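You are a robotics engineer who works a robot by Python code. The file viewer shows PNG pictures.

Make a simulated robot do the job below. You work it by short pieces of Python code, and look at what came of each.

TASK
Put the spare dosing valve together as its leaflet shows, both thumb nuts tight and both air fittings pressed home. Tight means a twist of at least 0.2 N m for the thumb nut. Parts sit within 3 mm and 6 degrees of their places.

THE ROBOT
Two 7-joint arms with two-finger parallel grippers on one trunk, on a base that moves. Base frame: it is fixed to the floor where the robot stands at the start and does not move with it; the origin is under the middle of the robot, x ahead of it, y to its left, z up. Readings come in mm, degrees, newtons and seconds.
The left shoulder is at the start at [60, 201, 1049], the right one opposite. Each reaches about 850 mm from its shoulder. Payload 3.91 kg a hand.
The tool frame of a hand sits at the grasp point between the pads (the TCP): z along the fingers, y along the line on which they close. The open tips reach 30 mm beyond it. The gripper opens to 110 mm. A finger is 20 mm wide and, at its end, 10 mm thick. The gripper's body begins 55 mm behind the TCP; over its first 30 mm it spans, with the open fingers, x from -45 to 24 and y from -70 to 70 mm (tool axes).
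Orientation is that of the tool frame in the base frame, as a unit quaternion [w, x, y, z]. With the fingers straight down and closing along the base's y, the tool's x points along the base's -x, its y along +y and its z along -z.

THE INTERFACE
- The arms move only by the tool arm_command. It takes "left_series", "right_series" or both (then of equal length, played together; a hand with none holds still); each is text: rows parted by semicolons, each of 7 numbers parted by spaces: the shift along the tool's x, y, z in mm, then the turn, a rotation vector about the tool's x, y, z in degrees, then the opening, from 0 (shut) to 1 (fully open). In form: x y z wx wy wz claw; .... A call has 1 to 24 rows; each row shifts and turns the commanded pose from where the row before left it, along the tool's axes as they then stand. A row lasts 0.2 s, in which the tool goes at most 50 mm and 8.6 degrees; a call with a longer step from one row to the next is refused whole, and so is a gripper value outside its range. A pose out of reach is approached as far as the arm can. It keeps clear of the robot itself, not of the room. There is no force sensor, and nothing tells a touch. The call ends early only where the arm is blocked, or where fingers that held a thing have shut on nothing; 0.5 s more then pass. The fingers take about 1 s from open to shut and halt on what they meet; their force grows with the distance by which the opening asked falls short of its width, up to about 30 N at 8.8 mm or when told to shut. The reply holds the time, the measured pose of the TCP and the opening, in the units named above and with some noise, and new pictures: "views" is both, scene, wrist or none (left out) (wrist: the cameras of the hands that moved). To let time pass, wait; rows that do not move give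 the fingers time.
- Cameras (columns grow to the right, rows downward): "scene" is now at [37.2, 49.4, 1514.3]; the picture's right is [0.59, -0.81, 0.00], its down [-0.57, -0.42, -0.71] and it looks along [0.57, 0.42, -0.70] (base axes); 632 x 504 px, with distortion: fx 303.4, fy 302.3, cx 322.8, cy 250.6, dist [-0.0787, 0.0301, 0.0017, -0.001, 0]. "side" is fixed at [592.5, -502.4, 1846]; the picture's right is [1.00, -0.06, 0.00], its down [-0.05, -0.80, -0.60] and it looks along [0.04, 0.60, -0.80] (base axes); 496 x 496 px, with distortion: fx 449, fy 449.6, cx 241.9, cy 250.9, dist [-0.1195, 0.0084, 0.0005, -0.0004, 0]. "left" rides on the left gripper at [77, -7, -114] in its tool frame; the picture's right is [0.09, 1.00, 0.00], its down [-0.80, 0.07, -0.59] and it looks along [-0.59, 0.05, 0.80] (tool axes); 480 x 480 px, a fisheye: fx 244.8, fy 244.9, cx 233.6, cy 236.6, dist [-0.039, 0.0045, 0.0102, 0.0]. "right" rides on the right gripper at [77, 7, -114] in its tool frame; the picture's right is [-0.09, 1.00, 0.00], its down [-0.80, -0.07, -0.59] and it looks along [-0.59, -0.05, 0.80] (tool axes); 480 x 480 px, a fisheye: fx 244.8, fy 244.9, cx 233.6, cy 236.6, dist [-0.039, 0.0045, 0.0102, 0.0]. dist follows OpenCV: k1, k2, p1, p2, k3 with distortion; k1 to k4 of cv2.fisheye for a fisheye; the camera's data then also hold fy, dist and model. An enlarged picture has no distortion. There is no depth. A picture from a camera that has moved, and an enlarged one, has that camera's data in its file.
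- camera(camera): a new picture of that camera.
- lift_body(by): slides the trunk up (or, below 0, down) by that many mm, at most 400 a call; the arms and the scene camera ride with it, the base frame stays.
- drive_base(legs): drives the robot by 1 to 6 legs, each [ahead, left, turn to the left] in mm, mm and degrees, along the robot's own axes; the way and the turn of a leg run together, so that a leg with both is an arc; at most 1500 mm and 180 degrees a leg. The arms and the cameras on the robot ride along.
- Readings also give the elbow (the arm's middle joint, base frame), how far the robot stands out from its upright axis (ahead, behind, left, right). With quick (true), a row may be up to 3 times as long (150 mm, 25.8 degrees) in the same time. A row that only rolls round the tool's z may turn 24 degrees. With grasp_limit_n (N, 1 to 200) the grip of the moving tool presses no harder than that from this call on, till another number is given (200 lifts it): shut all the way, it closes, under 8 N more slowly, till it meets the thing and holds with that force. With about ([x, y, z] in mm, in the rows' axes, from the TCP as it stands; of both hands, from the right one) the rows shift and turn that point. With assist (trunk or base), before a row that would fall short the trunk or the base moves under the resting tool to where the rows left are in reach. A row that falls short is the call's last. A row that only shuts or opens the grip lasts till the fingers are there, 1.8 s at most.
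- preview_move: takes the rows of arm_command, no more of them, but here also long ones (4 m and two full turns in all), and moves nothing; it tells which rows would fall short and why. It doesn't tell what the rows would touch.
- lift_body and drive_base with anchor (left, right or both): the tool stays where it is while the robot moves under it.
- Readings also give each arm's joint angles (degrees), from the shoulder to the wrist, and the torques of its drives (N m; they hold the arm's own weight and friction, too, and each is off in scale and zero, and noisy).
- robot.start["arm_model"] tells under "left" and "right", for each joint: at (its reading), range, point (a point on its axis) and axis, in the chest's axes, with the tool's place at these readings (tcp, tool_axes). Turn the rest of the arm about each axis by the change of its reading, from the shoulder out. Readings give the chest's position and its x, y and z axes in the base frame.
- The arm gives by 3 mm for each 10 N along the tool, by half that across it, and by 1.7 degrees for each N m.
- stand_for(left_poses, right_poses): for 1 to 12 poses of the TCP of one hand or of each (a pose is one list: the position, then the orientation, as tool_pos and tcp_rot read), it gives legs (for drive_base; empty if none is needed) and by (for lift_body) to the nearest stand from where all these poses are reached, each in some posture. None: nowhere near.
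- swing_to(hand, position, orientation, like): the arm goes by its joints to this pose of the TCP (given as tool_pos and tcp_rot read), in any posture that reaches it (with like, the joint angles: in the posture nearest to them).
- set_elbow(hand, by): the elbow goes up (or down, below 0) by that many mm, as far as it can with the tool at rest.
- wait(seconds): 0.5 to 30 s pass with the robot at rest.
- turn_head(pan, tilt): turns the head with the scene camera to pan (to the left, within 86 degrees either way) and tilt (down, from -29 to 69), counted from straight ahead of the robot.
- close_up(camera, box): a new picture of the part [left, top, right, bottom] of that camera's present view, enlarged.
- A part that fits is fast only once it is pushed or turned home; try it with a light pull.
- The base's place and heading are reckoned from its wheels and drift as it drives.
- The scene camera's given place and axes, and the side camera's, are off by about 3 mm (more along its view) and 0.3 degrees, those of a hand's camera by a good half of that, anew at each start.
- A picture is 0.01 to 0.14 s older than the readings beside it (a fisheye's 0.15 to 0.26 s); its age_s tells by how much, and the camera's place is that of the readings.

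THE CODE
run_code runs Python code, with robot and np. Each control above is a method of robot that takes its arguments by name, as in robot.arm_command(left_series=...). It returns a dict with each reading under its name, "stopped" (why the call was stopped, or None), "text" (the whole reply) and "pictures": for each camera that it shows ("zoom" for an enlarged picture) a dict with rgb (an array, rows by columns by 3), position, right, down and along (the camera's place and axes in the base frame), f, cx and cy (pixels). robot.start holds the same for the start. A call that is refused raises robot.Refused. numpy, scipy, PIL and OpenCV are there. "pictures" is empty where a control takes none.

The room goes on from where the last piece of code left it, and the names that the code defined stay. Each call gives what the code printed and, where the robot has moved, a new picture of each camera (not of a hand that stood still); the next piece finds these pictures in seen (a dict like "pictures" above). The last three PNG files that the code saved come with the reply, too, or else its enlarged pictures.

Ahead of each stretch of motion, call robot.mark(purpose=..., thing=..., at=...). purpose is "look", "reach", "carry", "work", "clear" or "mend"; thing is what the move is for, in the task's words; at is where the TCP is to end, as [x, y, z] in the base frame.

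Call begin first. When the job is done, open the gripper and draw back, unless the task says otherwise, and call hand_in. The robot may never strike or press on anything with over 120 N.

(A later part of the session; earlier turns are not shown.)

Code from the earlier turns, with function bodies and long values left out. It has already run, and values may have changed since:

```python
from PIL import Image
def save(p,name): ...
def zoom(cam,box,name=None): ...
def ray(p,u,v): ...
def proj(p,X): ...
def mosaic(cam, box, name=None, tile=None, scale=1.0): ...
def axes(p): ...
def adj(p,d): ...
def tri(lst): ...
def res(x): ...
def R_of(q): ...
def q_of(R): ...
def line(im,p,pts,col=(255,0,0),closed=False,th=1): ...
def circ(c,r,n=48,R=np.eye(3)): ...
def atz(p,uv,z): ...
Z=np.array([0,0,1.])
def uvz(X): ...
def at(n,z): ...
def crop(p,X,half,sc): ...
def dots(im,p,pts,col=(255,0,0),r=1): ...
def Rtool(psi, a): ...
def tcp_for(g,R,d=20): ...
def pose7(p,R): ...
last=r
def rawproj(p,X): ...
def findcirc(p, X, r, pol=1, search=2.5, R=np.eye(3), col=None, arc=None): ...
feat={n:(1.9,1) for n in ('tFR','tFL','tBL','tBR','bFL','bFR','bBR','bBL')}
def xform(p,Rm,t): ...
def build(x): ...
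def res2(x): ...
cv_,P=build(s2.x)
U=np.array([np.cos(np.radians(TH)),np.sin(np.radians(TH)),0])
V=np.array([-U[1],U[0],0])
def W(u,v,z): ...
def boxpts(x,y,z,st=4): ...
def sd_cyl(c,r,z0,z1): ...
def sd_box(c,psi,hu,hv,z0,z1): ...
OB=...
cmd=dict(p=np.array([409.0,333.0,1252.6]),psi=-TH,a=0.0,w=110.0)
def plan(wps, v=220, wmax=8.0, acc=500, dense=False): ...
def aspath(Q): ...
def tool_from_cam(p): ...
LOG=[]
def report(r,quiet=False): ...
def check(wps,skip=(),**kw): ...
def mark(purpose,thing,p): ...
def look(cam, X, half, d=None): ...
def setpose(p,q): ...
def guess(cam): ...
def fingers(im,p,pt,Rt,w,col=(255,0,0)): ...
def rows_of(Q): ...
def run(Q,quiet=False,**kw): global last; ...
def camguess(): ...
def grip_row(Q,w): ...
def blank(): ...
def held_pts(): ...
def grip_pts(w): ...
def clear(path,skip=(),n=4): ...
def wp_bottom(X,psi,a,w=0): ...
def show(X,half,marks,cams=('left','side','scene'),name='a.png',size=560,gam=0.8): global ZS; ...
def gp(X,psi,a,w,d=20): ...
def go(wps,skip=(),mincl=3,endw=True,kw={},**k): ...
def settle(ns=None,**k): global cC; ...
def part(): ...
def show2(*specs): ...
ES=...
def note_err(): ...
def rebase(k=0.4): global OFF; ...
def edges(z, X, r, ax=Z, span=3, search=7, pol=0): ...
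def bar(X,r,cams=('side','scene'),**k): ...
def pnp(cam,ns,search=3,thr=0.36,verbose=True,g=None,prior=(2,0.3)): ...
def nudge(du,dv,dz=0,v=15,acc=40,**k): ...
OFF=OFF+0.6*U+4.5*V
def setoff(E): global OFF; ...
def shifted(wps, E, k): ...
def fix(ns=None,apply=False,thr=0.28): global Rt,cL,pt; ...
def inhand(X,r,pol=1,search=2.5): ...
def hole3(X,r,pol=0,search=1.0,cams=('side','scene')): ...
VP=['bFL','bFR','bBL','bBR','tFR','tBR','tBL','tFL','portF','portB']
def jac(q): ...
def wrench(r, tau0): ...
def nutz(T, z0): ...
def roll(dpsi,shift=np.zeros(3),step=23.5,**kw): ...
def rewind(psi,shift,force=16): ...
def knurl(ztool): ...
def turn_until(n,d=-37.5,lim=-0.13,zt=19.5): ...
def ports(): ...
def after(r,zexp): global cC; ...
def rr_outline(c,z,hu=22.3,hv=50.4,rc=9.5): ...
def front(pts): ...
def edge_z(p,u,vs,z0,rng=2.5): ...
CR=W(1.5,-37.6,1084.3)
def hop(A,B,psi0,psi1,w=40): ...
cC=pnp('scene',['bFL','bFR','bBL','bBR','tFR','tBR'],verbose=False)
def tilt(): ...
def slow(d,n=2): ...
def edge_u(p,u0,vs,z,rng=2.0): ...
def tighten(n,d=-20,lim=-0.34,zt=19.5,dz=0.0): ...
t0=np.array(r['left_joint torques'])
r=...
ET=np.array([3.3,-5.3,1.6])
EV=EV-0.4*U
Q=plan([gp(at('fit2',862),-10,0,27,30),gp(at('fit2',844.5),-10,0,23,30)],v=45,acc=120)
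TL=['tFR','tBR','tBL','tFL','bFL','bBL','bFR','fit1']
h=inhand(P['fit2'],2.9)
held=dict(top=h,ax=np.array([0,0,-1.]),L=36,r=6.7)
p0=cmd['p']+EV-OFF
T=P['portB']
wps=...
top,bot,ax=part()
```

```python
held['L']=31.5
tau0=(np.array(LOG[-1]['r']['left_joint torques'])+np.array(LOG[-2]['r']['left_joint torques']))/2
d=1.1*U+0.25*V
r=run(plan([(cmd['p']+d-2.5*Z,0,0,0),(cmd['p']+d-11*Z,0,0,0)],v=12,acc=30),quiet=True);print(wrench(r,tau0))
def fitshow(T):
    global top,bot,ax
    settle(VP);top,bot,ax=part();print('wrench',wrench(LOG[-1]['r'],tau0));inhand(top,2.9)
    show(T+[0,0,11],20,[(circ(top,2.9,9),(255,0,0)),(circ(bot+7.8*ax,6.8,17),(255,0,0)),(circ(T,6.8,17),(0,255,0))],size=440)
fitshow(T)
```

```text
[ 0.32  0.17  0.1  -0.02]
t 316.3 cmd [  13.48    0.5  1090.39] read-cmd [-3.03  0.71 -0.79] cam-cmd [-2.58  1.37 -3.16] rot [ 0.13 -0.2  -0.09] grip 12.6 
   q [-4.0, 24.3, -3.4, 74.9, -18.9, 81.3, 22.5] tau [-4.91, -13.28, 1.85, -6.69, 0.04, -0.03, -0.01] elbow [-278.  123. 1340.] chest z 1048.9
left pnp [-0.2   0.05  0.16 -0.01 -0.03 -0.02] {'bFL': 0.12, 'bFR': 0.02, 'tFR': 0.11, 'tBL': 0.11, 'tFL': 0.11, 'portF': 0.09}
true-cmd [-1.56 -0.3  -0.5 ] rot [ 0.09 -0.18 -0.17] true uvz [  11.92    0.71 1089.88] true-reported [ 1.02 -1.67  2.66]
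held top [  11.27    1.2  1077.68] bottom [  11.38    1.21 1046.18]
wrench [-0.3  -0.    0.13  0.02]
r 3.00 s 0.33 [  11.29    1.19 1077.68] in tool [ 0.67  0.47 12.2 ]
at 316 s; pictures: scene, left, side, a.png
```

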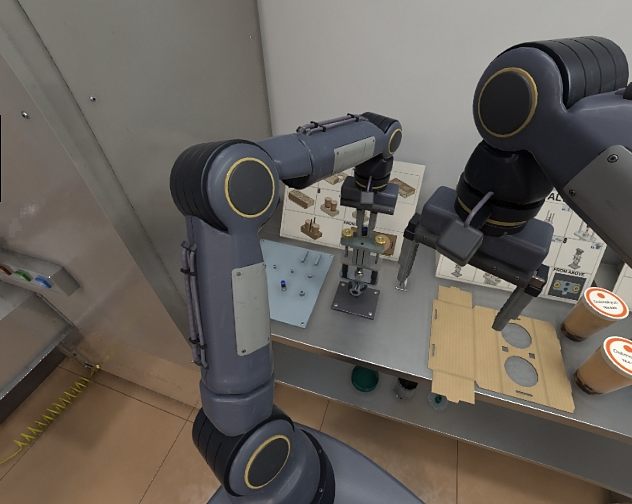

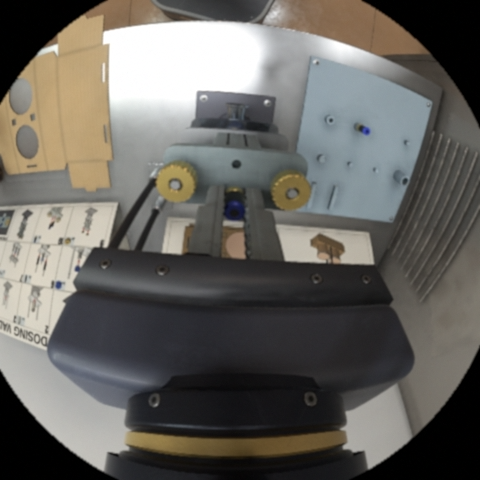

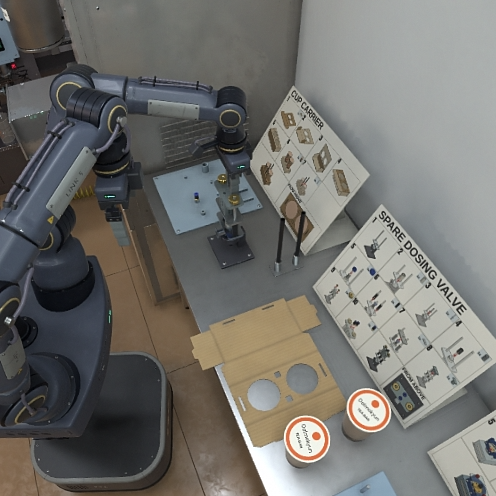

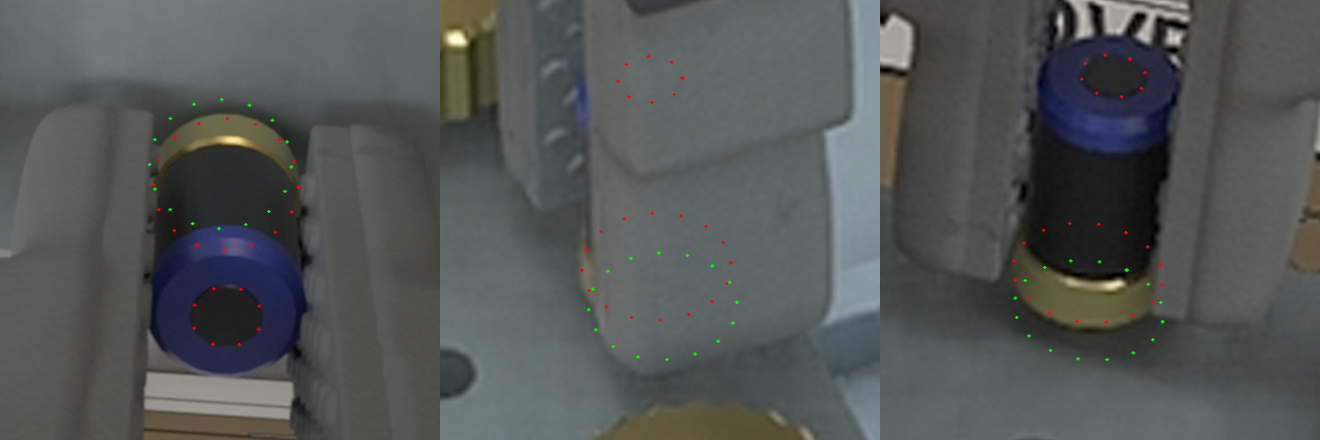

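```python
mark('work','first air fitting: press it home',cmd['p']-4*Z)
z_in=cmd['p'][2]
r=nudge(0.2,-0.2,-11,v=10);print(wrench(r,tau0))
fitshow(T)
```

```text
[  2.61  -3.31 -17.34   0.04]
t 318.3 cmd [  13.68    0.3  1079.39] read-cmd [-3.39  0.43  5.91] cam-cmd [-3.22  1.64  4.76] rot [ 0.16 -0.13 -0.03] grip 12.6 
   q [-3.9, 24.8, -3.5, 75.1, -19.1, 80.7, 22.6] tau [-3.47, -6.15, 1.25, -2.52, 0.44, -0.79, -0.01] elbow [-276.  119. 1340.] chest z 1047.6
left pnp [-0.14 -0.09  0.1   0.02 -0.03  0.03] {'bFL': 0.07, 'bFR': 0.04, 'tFR': 0.08, 'tBL': 0.04, 'tFL': 0.1, 'portF': 0.03}
true-cmd [-1.34 -0.5   6.37] rot [ 0.27 -0.1  -0.14] true uvz [  12.26    0.26 1085.76] true-reported [ 1.88 -2.14  1.61]
held top [  11.61    0.78 1073.55] bottom [  11.72    0.91 1042.05]
wrench [  2.26  -3.03 -16.17   0.02]
r 3.00 s 0.32 [  11.64    0.7  1073.55] in tool [ 0.66  0.39 12.2 ]
at 318 s; pictures: scene, left, side, a.png
```

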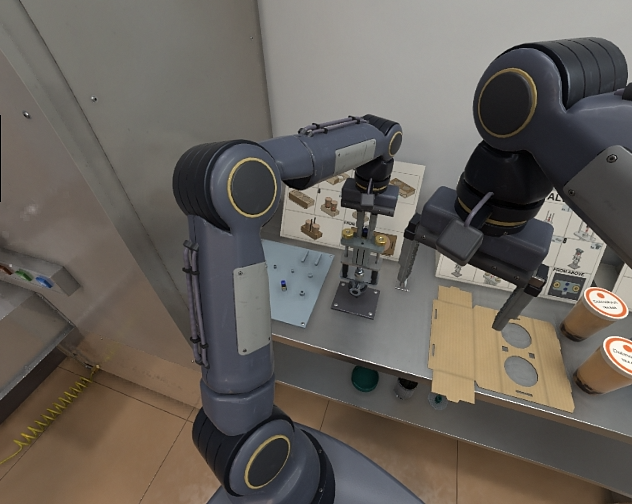

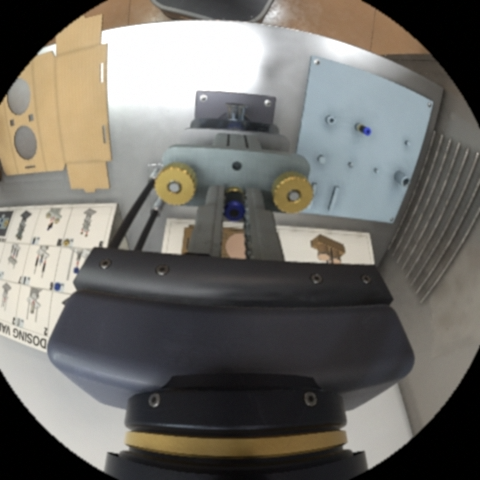

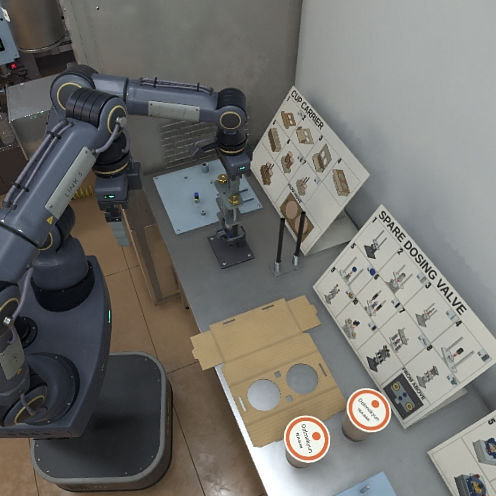

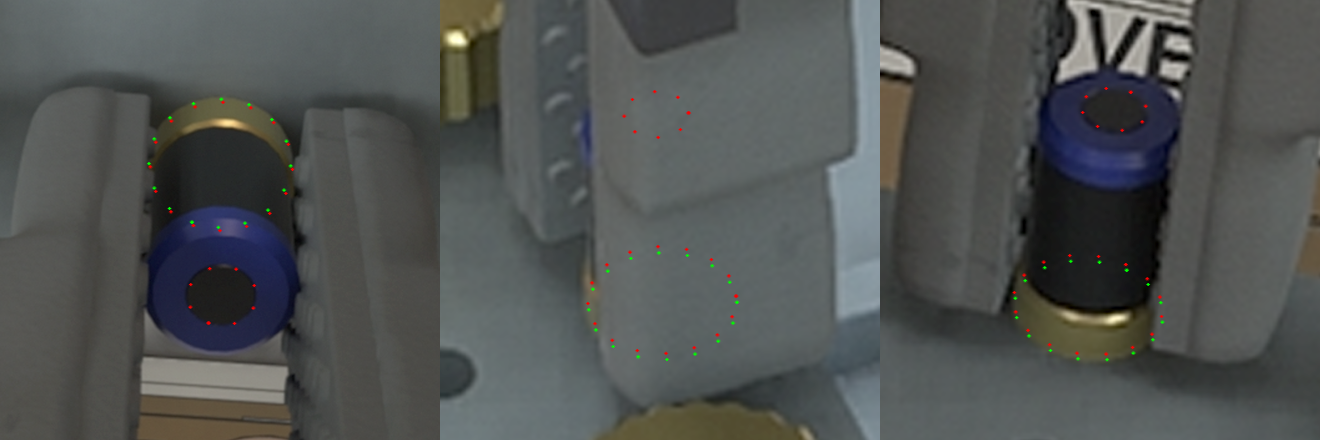

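```python
mark('work','first air fitting: light pull to check',cmd['p']+8*Z)
r=nudge(0,0,9.0,v=12);print(wrench(r,tau0))
fitshow(T)
```

```text
[-1.89  0.5   5.98  0.03]
t 320.1 cmd [  13.68    0.3  1088.39] read-cmd [-3.39  0.43 -3.09] cam-cmd [-3.22  1.69 -4.28] rot [ 0.1  -0.12 -0.06] grip 12.6 
   q [-4.0, 24.4, -3.5, 75.5, -19.0, 80.7, 22.6] tau [-5.86, -16.6, 2.51, -7.93, 0.18, 0.27, -0.01] elbow [-276.  123. 1342.] chest z 1047.6
left pnp [ 0.05  0.08 -0.11 -0.01  0.    0.  ] {'bFL': 0.06, 'bFR': 0.03, 'tFR': 0.1, 'tBL': 0.03, 'tFL': 0.1, 'portF': 0.05}
true-cmd [-1.4  -0.44 -2.48] rot [ 0.2  -0.11 -0.17] true uvz [  12.21    0.33 1085.9 ] true-reported [ 1.81 -2.13  1.8 ]
held top [  11.57    0.84 1073.7 ] bottom [  11.66    0.93 1042.2 ]
wrench [-2.47  0.46  6.72  0.03]
r 3.00 s 0.33 [  11.6     0.75 1073.7 ] in tool [ 0.65  0.39 12.2 ]
at 320 s; pictures: scene, side, a.png
```

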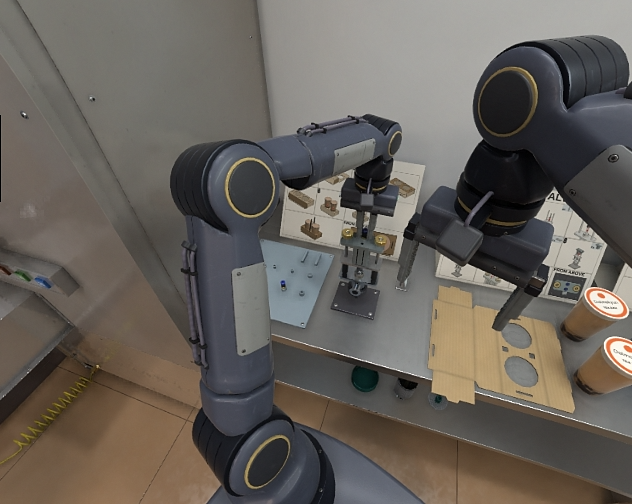

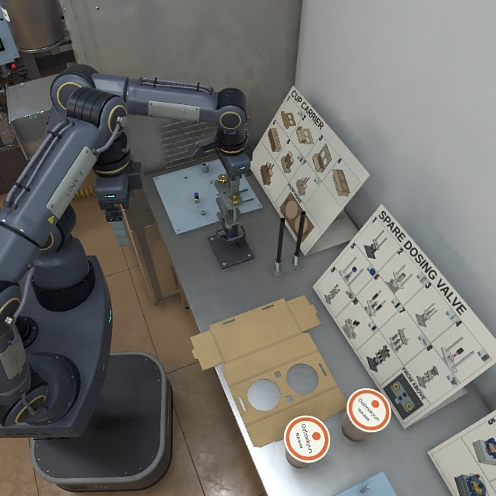

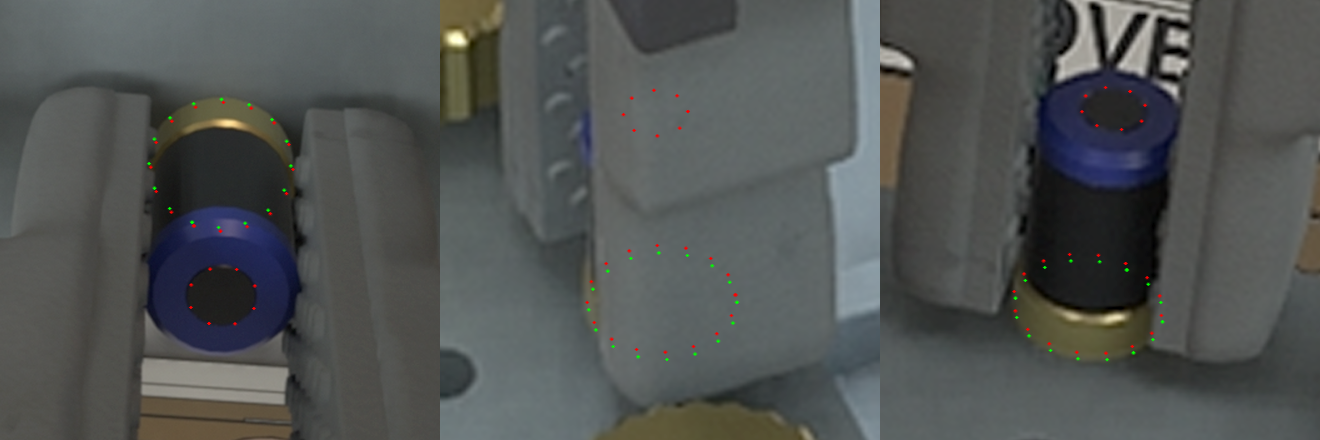

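```python
mark('clear','first air fitting',cmd['p']+[0,0,30])
run(grip_row([],20),quiet=True);held={}
feat.pop('portB');VP=[n for n in VP if n!='portB']
P['fitB']=np.r_[P['portB'][:2],1073.55];feat['fitB']=(2.95,1)
OB['fitB']=sd_cyl(P['portB'],6.8,1049,1073.6)
EV=EV-1.2*U;ET=np.array([3.1,-5.3,1.2]);setoff(ET)
mark('reach','second air fitting',gp(at('fit1',844.5),0,0,26,30)[0])
wps=shifted([gp(W(12,0.4,1082),0,0,20,30),gp(W(2,45,1100),0,0,24,30),gp(W(-26,175,1020),0,0,27,30),gp(at('fit1',915),0,0,27,30),gp(at('fit1',868),0,0,27,30)],EV,1)
go(wps,v=160,acc=250,mincl=2,endw=False,kw=dict(quiet=True))
settle(TL);note_err()
h=inhand(P['fit1'],2.9)
show(W(0,0,1060),28,[],cams=('side','scene'),size=100)
for n,r_ in (('portF',3.25),('fitB',2.95)):
    X,e=hole3(P[n],r_,1,search=1.5);print(n,uvz(X),e)
show2((W(5,0,1060),28,[],('scene','side')),(at('fit1',848),22,[(circ(P['fit1'],2.8,9),(255,0,0))],('left',)))
```

```text
16 rows; clearance [('fitB', 1.9), ('nutR', 3.6), ('nutL', 5.2), ('fit1', 8.7)] every row is in reach
t 325.1 cmd [-29.97 204.05 898.  ] read-cmd [-2.96  2.08 -2.5 ] cam-cmd [-2.48  2.58 -4.08] rot [-0.11 -0.06  0.08] grip 27.9 
   q [22.6, 25.8, -13.9, 97.2, -14.2, 46.9, -7.0] tau [-4.02, -14.55, 1.06, -5.18, 0.03, 0.0, -0.01] elbow [-261.  182. 1315.] chest z 1047.5
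left pnp [-0.11 -0.23 -0.05  0.06 -0.04  0.01] {'tFR': 0.02, 'tFL': 0.02, 'bFL': 0.06, 'bBL': 0.02, 'fit1': 0.05}
true-cmd [-0.83  0.07 -0.5 ] rot [ 0.14 -0.17  0.01] true uvz [-30.73 204.39 897.5 ] true-reported [ 1.65 -2.5   3.58]
E [ 2.27 -5.23  0.7 ] mean [ 3.18 -5.38  1.21]
r 2.96 s 0.41 [-29.9  204.08 861.97] in tool [-0.71 -0.36 35.54]
portF [ -10.22    0.77 1049.12] [np.float64(0.06155321259540012), np.float64(0.06155321259548567)]
fitB [  11.69    0.67 1073.35] [np.float64(0.06522697456928699), np.float64(0.06522697456935135)]
at 325 s; pictures: scene, left, side, a.png
```

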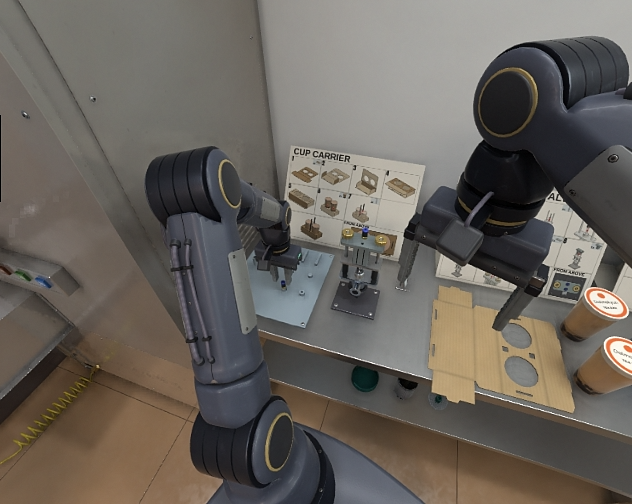

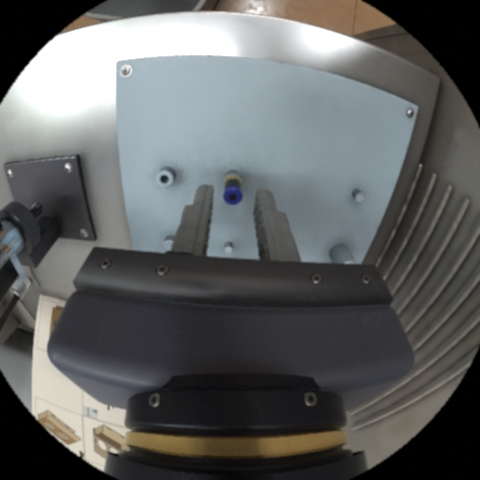

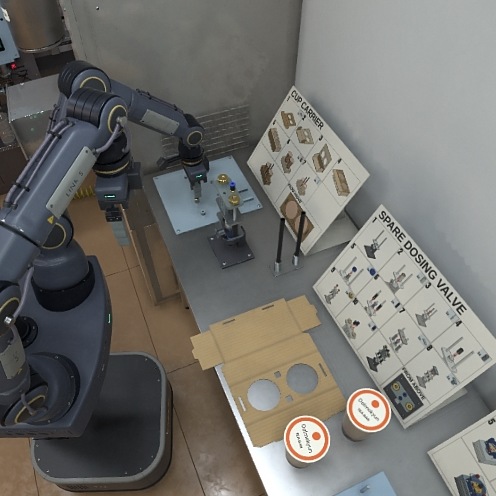

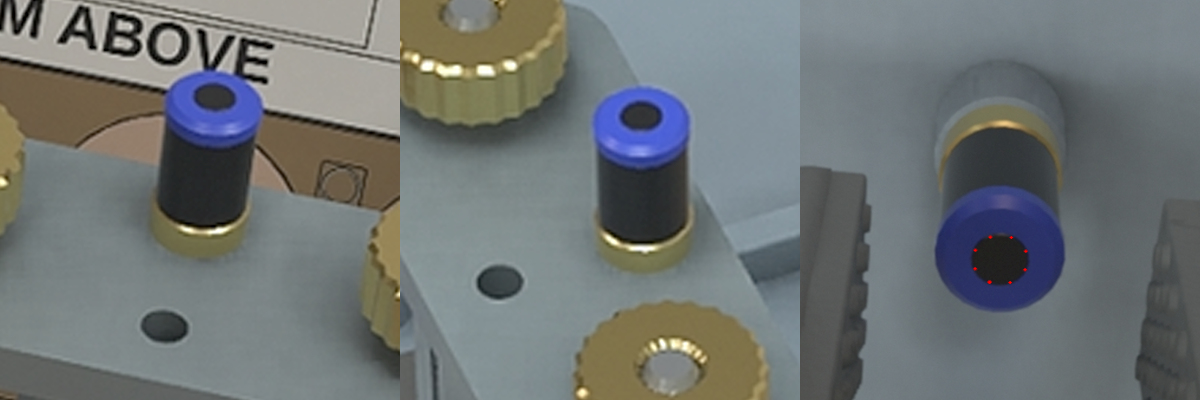

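```python
setoff(0.6*ET+0.4*np.array(ES[-1]))
Q=plan([gp(at('fit1',862)-0.5*U,0,0,27,30),gp(at('fit1',844.5)-0.5*U,0,0,23,30)],v=45,acc=120)
run(grip_row(Q,0),grasp_limit_n=30)
TL.remove('fit1');fix(TL);note_err()
h=inhand(P['fit1'],2.9);feat.pop('fit1')
assert 11<last['left_grip_width']<15
held=dict(top=h,ax=np.array([0,0,-1.]),L=32.0,r=6.7)
del OB['fit1'];p0=cmd['p']+EV-OFF;setoff(EV)
T=P['portF'];P['fitB'][2]=1073.4
wps=[(p0+[0,0,45],0,0,0),wp_bottom(W(-28,160,1020),0,0),wp_bottom(W(-17,48,1095),0,0),wp_bottom(T+[0,0,30]-U,0,0),wp_bottom(T+[0,0,5],0,0)]
mark('carry','second air fitting into the front port',wp_bottom(T+[0,0,-8],0,0)[0])
go(wps,skip=('tray',),v=160,acc=170,endw=False,kw=dict(quiet=True))
VP=[n for n in VP if n!='portF']+['rodL','rodR']
settle(VP);top,bot,ax=part()
show(T+[0,0,12],22,[(circ(top,2.9,9),(255,0,0)),(circ(bot+7.8*ax,6.8,17),(255,0,0)),(circ(bot+1*ax,2.7,9),(255,0,0)),(circ(T,3.25,13),(0,255,0))],size=520)
```

```text
t 327.1 cmd [-30.47 204.05 874.5 ] read-cmd [-4.19  1.04 -1.9 ] cam-cmd [-3.69  1.97 -3.02] rot [-0.03 -0.16  0.05] grip 12.1 
   q [23.5, 28.3, -14.0, 98.2, -14.0, 43.2, -7.0] tau [-4.17, -14.62, 1.0, -4.76, 0.02, -0.08, -0.01] elbow [-252.  183. 1303.] chest z 1047.5
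left pnp [-0.09 -0.34 -0.08  0.09 -0.05 -0.  ] {'tFR': 0.04, 'tFL': 0.02, 'bFL': 0.07, 'bBL': 0.07}
true-cmd [-1.55 -0.96  0.44] rot [ 0.13 -0.23 -0.02] true uvz [-32.25 203.65 874.94] true-reported [ 2.14 -2.92  3.46]
E [ 1.21 -6.23  1.44] mean [ 3.   -5.43  1.27]
r 2.97 s 0.36 [-29.86 204.   861.97] in tool [-2.33  0.34 12.99]
18 rows; clearance [('cyl_in', 4.8), ('fitB', 8.4), ('nutL', 8.6), ('nutR', 8.9)] every row is in reach
t 331.5 cmd [ -12.5     0.41 1099.12] read-cmd [-0.76 -0.34 -1.62] cam-cmd [-1.54  1.21 -1.89] rot [-0.03 -0.2   0.15] grip 12.1 
   q [-5.7, 20.3, -3.4, 79.6, -19.1, 81.3, 24.5] tau [-4.42, -12.05, 1.92, -6.85, 0.04, 0.0, -0.02] elbow [-291.  128. 1354.] chest z 1047.5
left pnp [ 0.01 -0.08 -0.12  0.01  0.    0.01] {'bFL': 0.07, 'bFR': 0.07, 'tFR': 0.13, 'tBL': 0.06, 'tFL': 0.17, 'rodR': 0.04}
true-cmd [-0.16 -1.04 -0.32] rot [ 0.   -0.16  0.03] true uvz [ -12.98   -0.52 1098.81] true-reported [ 1.39 -2.25  1.57]
held top [ -10.62   -0.19 1085.83] bottom [ -10.54   -0.22 1053.83]
at 332 s; pictures: scene, left, side, a.png
```

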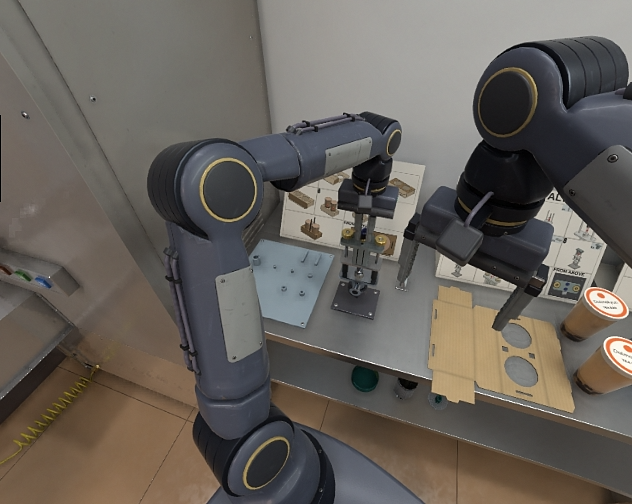

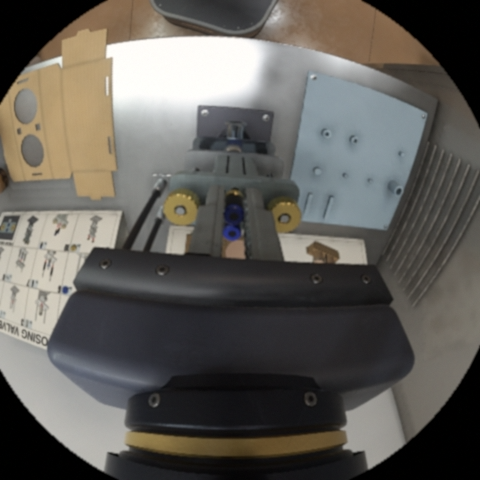

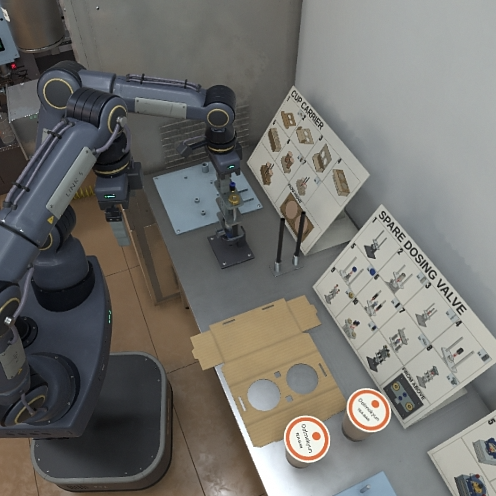

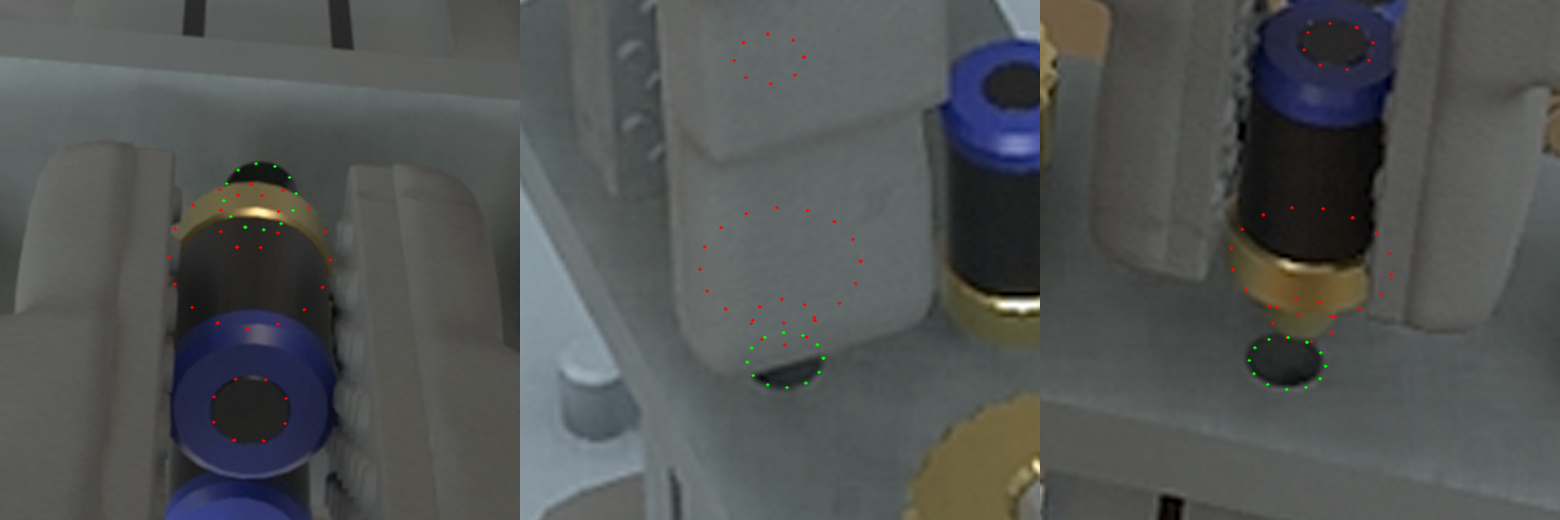

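```python
tau0=(np.array(LOG[-1]['r']['left_joint torques'])+np.array(LOG[-2]['r']['left_joint torques']))/2
d=0.3*U+0.55*V
r=run(plan([(cmd['p']+d-1.5*Z,0,0,0),(cmd['p']+d-7.5*Z,0,0,0)],v=12,acc=30),quiet=True);w=wrench(r,tau0);print(w)
if w[2]>-2.5:
    mark('work','second air fitting: press it home',cmd['p']-5*Z)
    r=nudge(0,0,-11.8,v=10);print(wrench(r,tau0))
fitshow(T)
```

```text
[-0.19  1.06 -2.19 -0.05]
[  1.75   0.24 -17.66  -0.02]
t 335.1 cmd [ -12.2     0.96 1079.82] read-cmd [-1.76  0.04  6.28] cam-cmd [-1.99  0.68  5.78] rot [ 0.07 -0.45  0.06] grip 12.1 
   q [-5.2, 20.6, -3.6, 81.3, -19.1, 78.8, 24.4] tau [-1.74, -6.24, 0.01, -2.14, -0.24, -0.18, -0.02] elbow [-295.  130. 1349.] chest z 1047.8
left pnp [-0.24 -0.    0.    0.   -0.04 -0.03] {'bFL': 0.04, 'bFR': 0.05, 'tFR': 0.14, 'tBL': 0.06, 'tFL': 0.15, 'rodR': 0.02}
true-cmd [-0.55 -0.82  6.87] rot [ 0.06 -0.43  0.02] true uvz [ -12.99    0.36 1086.7 ] true-reported [ 1.44 -1.5   1.09]
held top [ -10.56    0.68 1073.73] bottom [ -10.32    0.63 1041.73]
wrench [  0.92   0.66 -16.19  -0.01]
r 2.99 s 0.32 [ -10.51    0.67 1073.73] in tool [-2.38  0.33 12.99]
at 335 s; pictures: scene, left, side, a.png
```

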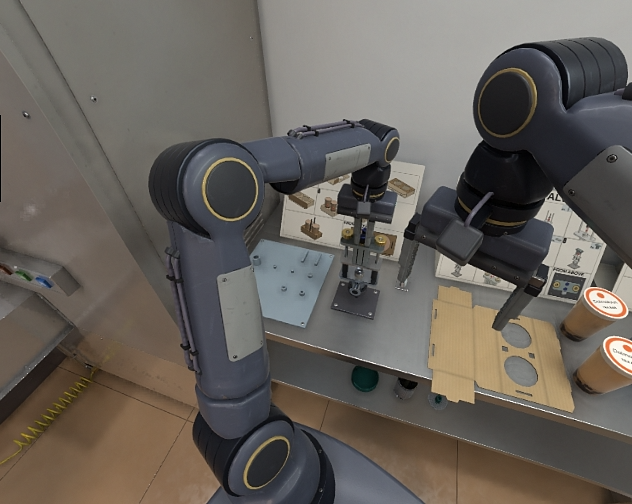

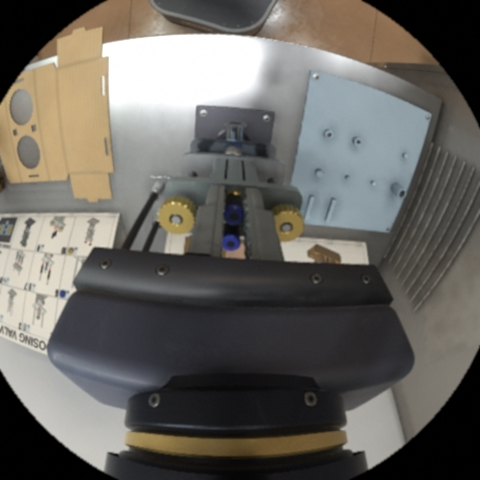

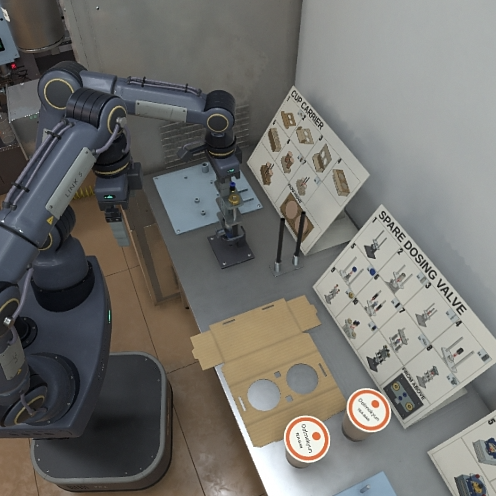

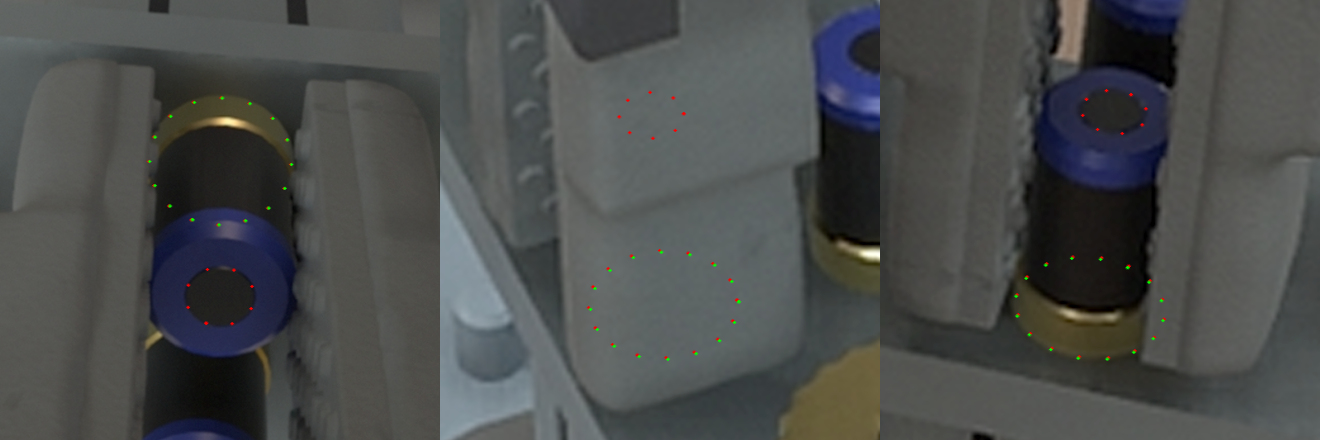

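```python
mark('work','second air fitting: light pull to check',cmd['p']+8*Z)
r=nudge(0,0,9.0,v=12);print(wrench(r,tau0))
fitshow(T)
```

```text
[2.42 2.76 5.5  0.04]
t 337.0 cmd [ -12.2     0.96 1088.82] read-cmd [-1.56  0.14 -2.72] cam-cmd [-2.13  1.5  -3.65] rot [-0.18 -0.14  0.08] grip 12.1 
   q [-5.2, 20.6, -3.7, 81.2, -19.0, 79.2, 24.3] tau [-3.67, -14.53, 1.04, -8.79, -0.76, -0.11, -0.03] elbow [-295.  130. 1348.] chest z 1047.8
left pnp [ 0.1  -0.19 -0.05  0.03  0.02  0.  ] {'bFL': 0.12, 'bFR': 0.04, 'tFR': 0.14, 'tBL': 0.02, 'tFL': 0.07, 'rodR': 0.03}
true-cmd [-0.45 -0.75 -2.07] rot [-0.07 -0.11 -0.03] true uvz [ -12.87    0.4  1086.75] true-reported [ 1.68 -2.25  1.58]
held top [ -10.52    0.71 1073.77] bottom [ -10.47    0.65 1041.77]
wrench [ 2.13  3.27  5.   -0.02]
r 2.99 s 0.33 [ -10.47    0.68 1073.77] in tool [-2.38  0.3  12.99]
at 337 s; pictures: scene, side, a.png
```

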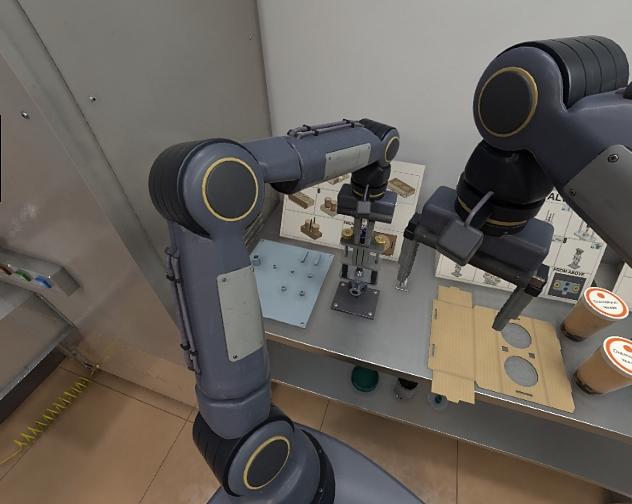

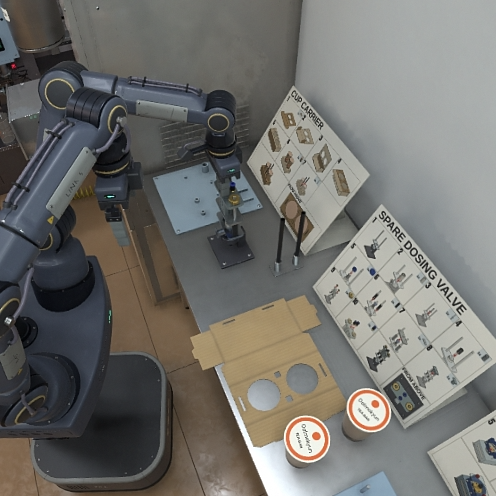

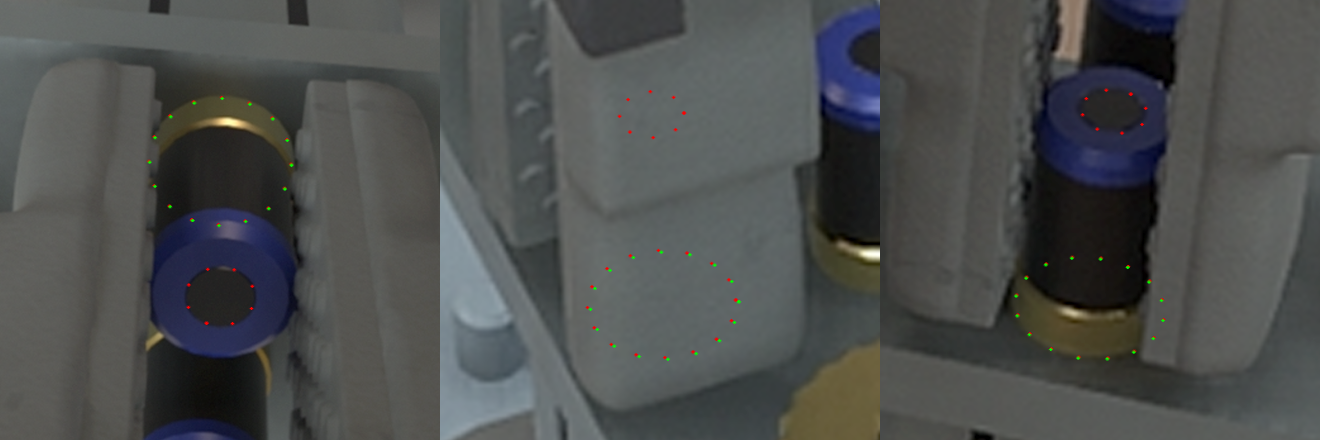

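```python
end=W(-120,110,1190)
mark('clear','assembled dosing valve',end)
run(grip_row([],20),quiet=True);held={}
OB['fitF']=sd_cyl(P['portF'],6.8,1049,1073.6)
go([(cmd['p']+27*Z,0,0,20),(W(-45,30,1160),0,0,55),(end,0,0,110)],v=140,acc=200,mincl=2,endw=False,kw=dict(quiet=True))
settle(['bFL','bFR','bBL','tFR','tBR','tFL','tBL'])
show(W(0,0,1065),28,[],cams=('side','scene'),size=100)
for n,X in (('fitF',np.r_[P['portF'][:2],1073.4]),('fitB',P['fitB'])):
    X,e=hole3(X,2.95,1,search=1.5);print(n,uvz(X),e)
tilt()
a=crop(setpose(mosaic('scene',[325,218,400,312],scale=2),cC),W(0,0,975),(330,480),1.0)['rgb']
b=crop(setpose(mosaic('side',[195,168,270,270],scale=2),guess('side')),W(0,0,975),(300,480),1.0)['rgb']
Image.fromarray((255*(np.hstack([a,b])/255.)**0.75).astype(np.uint8)).save('b.png')
show2((at('rodL',1060),22,[(circ(at('rodL',1064.8),13,25),(0,255,0))],('scene',)),(at('rodR',1060),22,[(circ(at('rodR',1064.8),13,25),(0,255,0))],('scene',)),(W(0,0,990),80,[],('left',)))
```

```text
11 rows; clearance [('fitF', 3.0), ('nutL', 3.7), ('nutR', 5.1), ('cyl_in', 9.8)] every row is in reach
t 341.1 cmd [-120.  110. 1190.] read-cmd [-3.8   0.91 -0.9 ] cam-cmd [-3.58  3.38 -2.43] rot [-0.24  0.   -0.06] grip 108.8 
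   q [-4.0, -4.1, -5.8, 87.6, -20.3, 95.4, 14.8] tau [-2.29, -4.99, 2.14, -6.78, 0.04, -0.04, -0.01] elbow [-426.  193. 1363.] chest z 1047.2
left pnp [ 0.03 -0.14 -0.14  0.   -0.01  0.04] {'bFL': 0.12, 'bFR': 0.17, 'bBL': 0.11, 'tFR': 0.07, 'tBR': 0.25, 'tFL': 0.07}
true-cmd [-0.92  0.76 -0.95] rot [-0.24  0.04 -0.14] true uvz [-120.63  111.02 1189.05] true-reported [ 2.66 -2.62  1.48]
fitF [ -10.16    0.81 1073.29] [np.float64(0.12490604141735437), np.float64(0.12490604141739474)]
fitB [  11.75    0.82 1073.26] [np.float64(0.14243478473680793), np.float64(0.1424347847365809)]
flange edge [1049.96 1049.93 1049.96 1049.99 1050.02 1050.02 1050.05] tilt deg 0.17
at 341 s; pictures: scene, left, side, b.png, a.png
```

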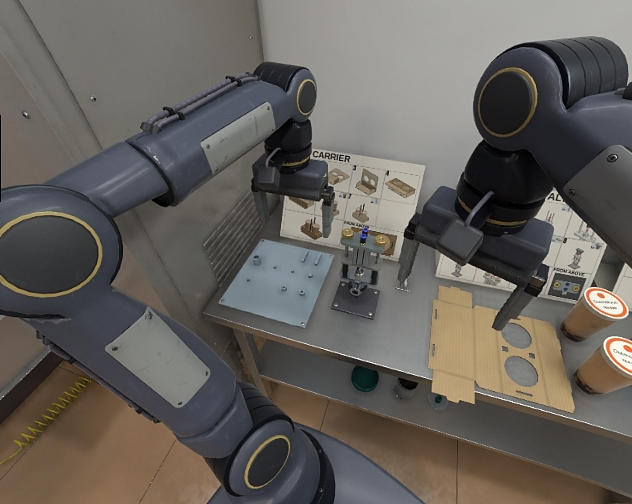

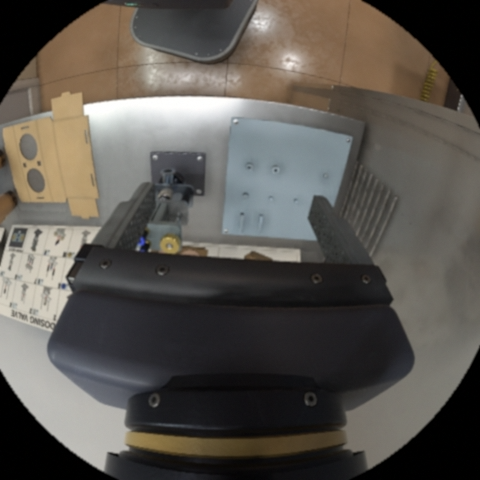

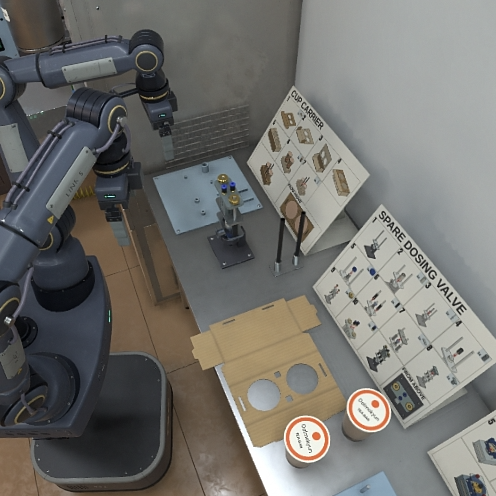

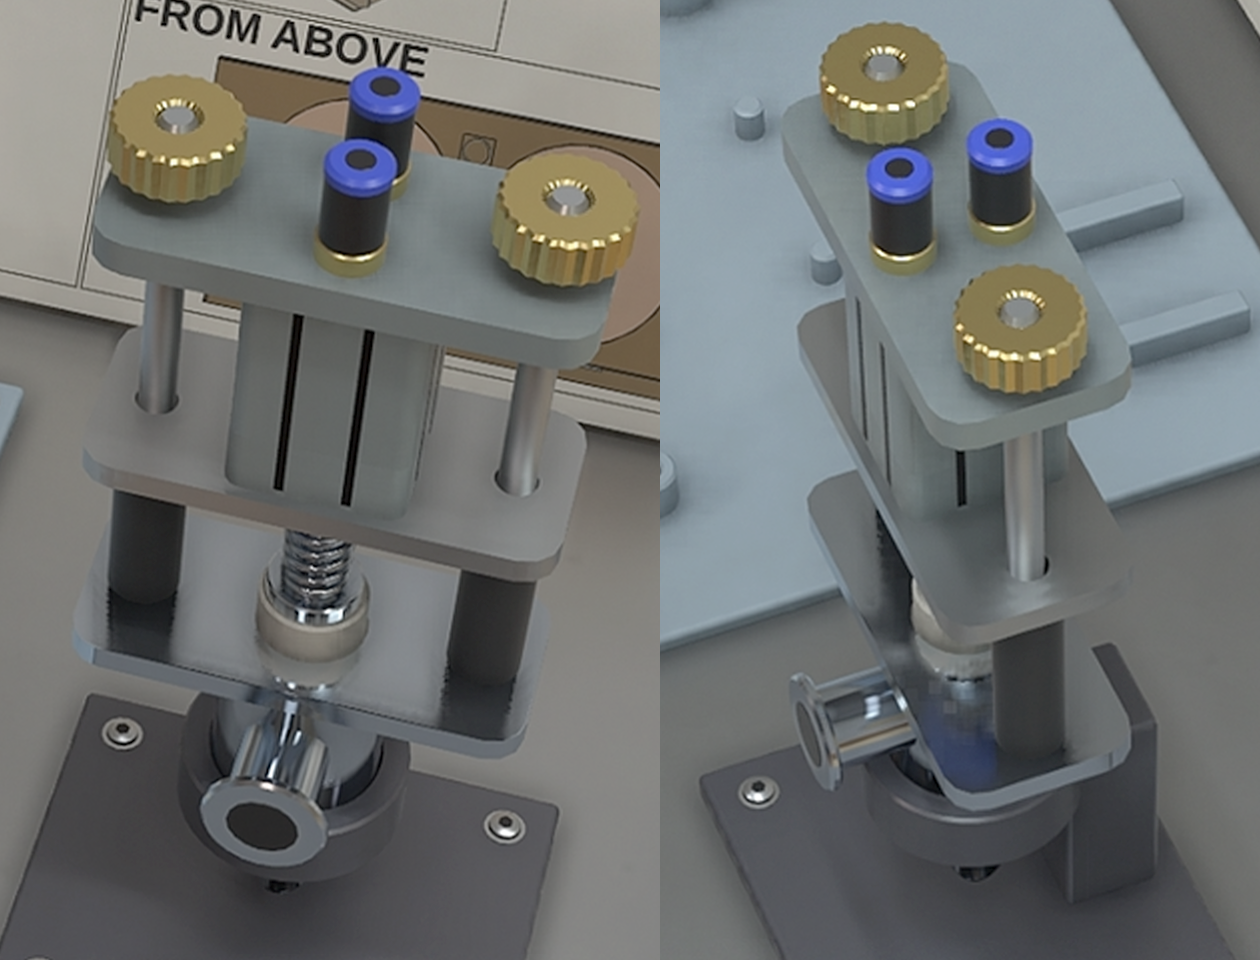

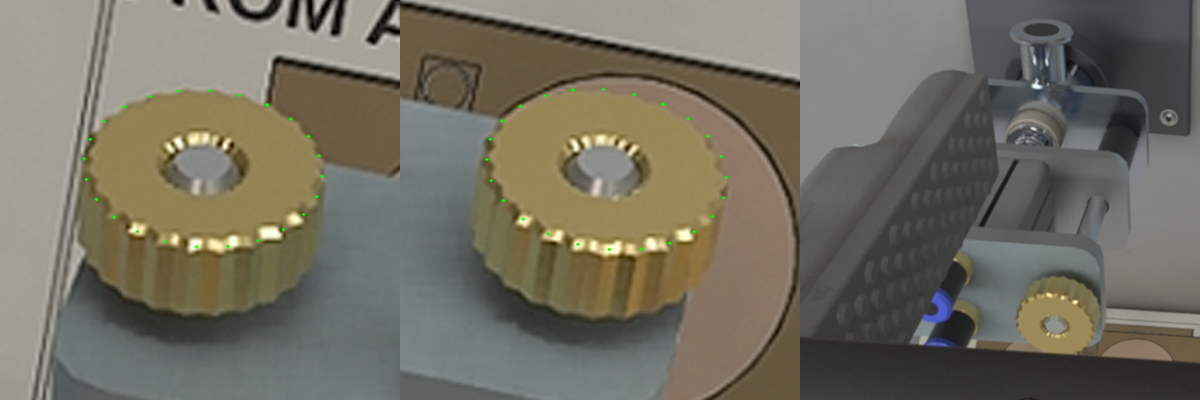

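Request:
hand_in()

```text
Handed in.
```

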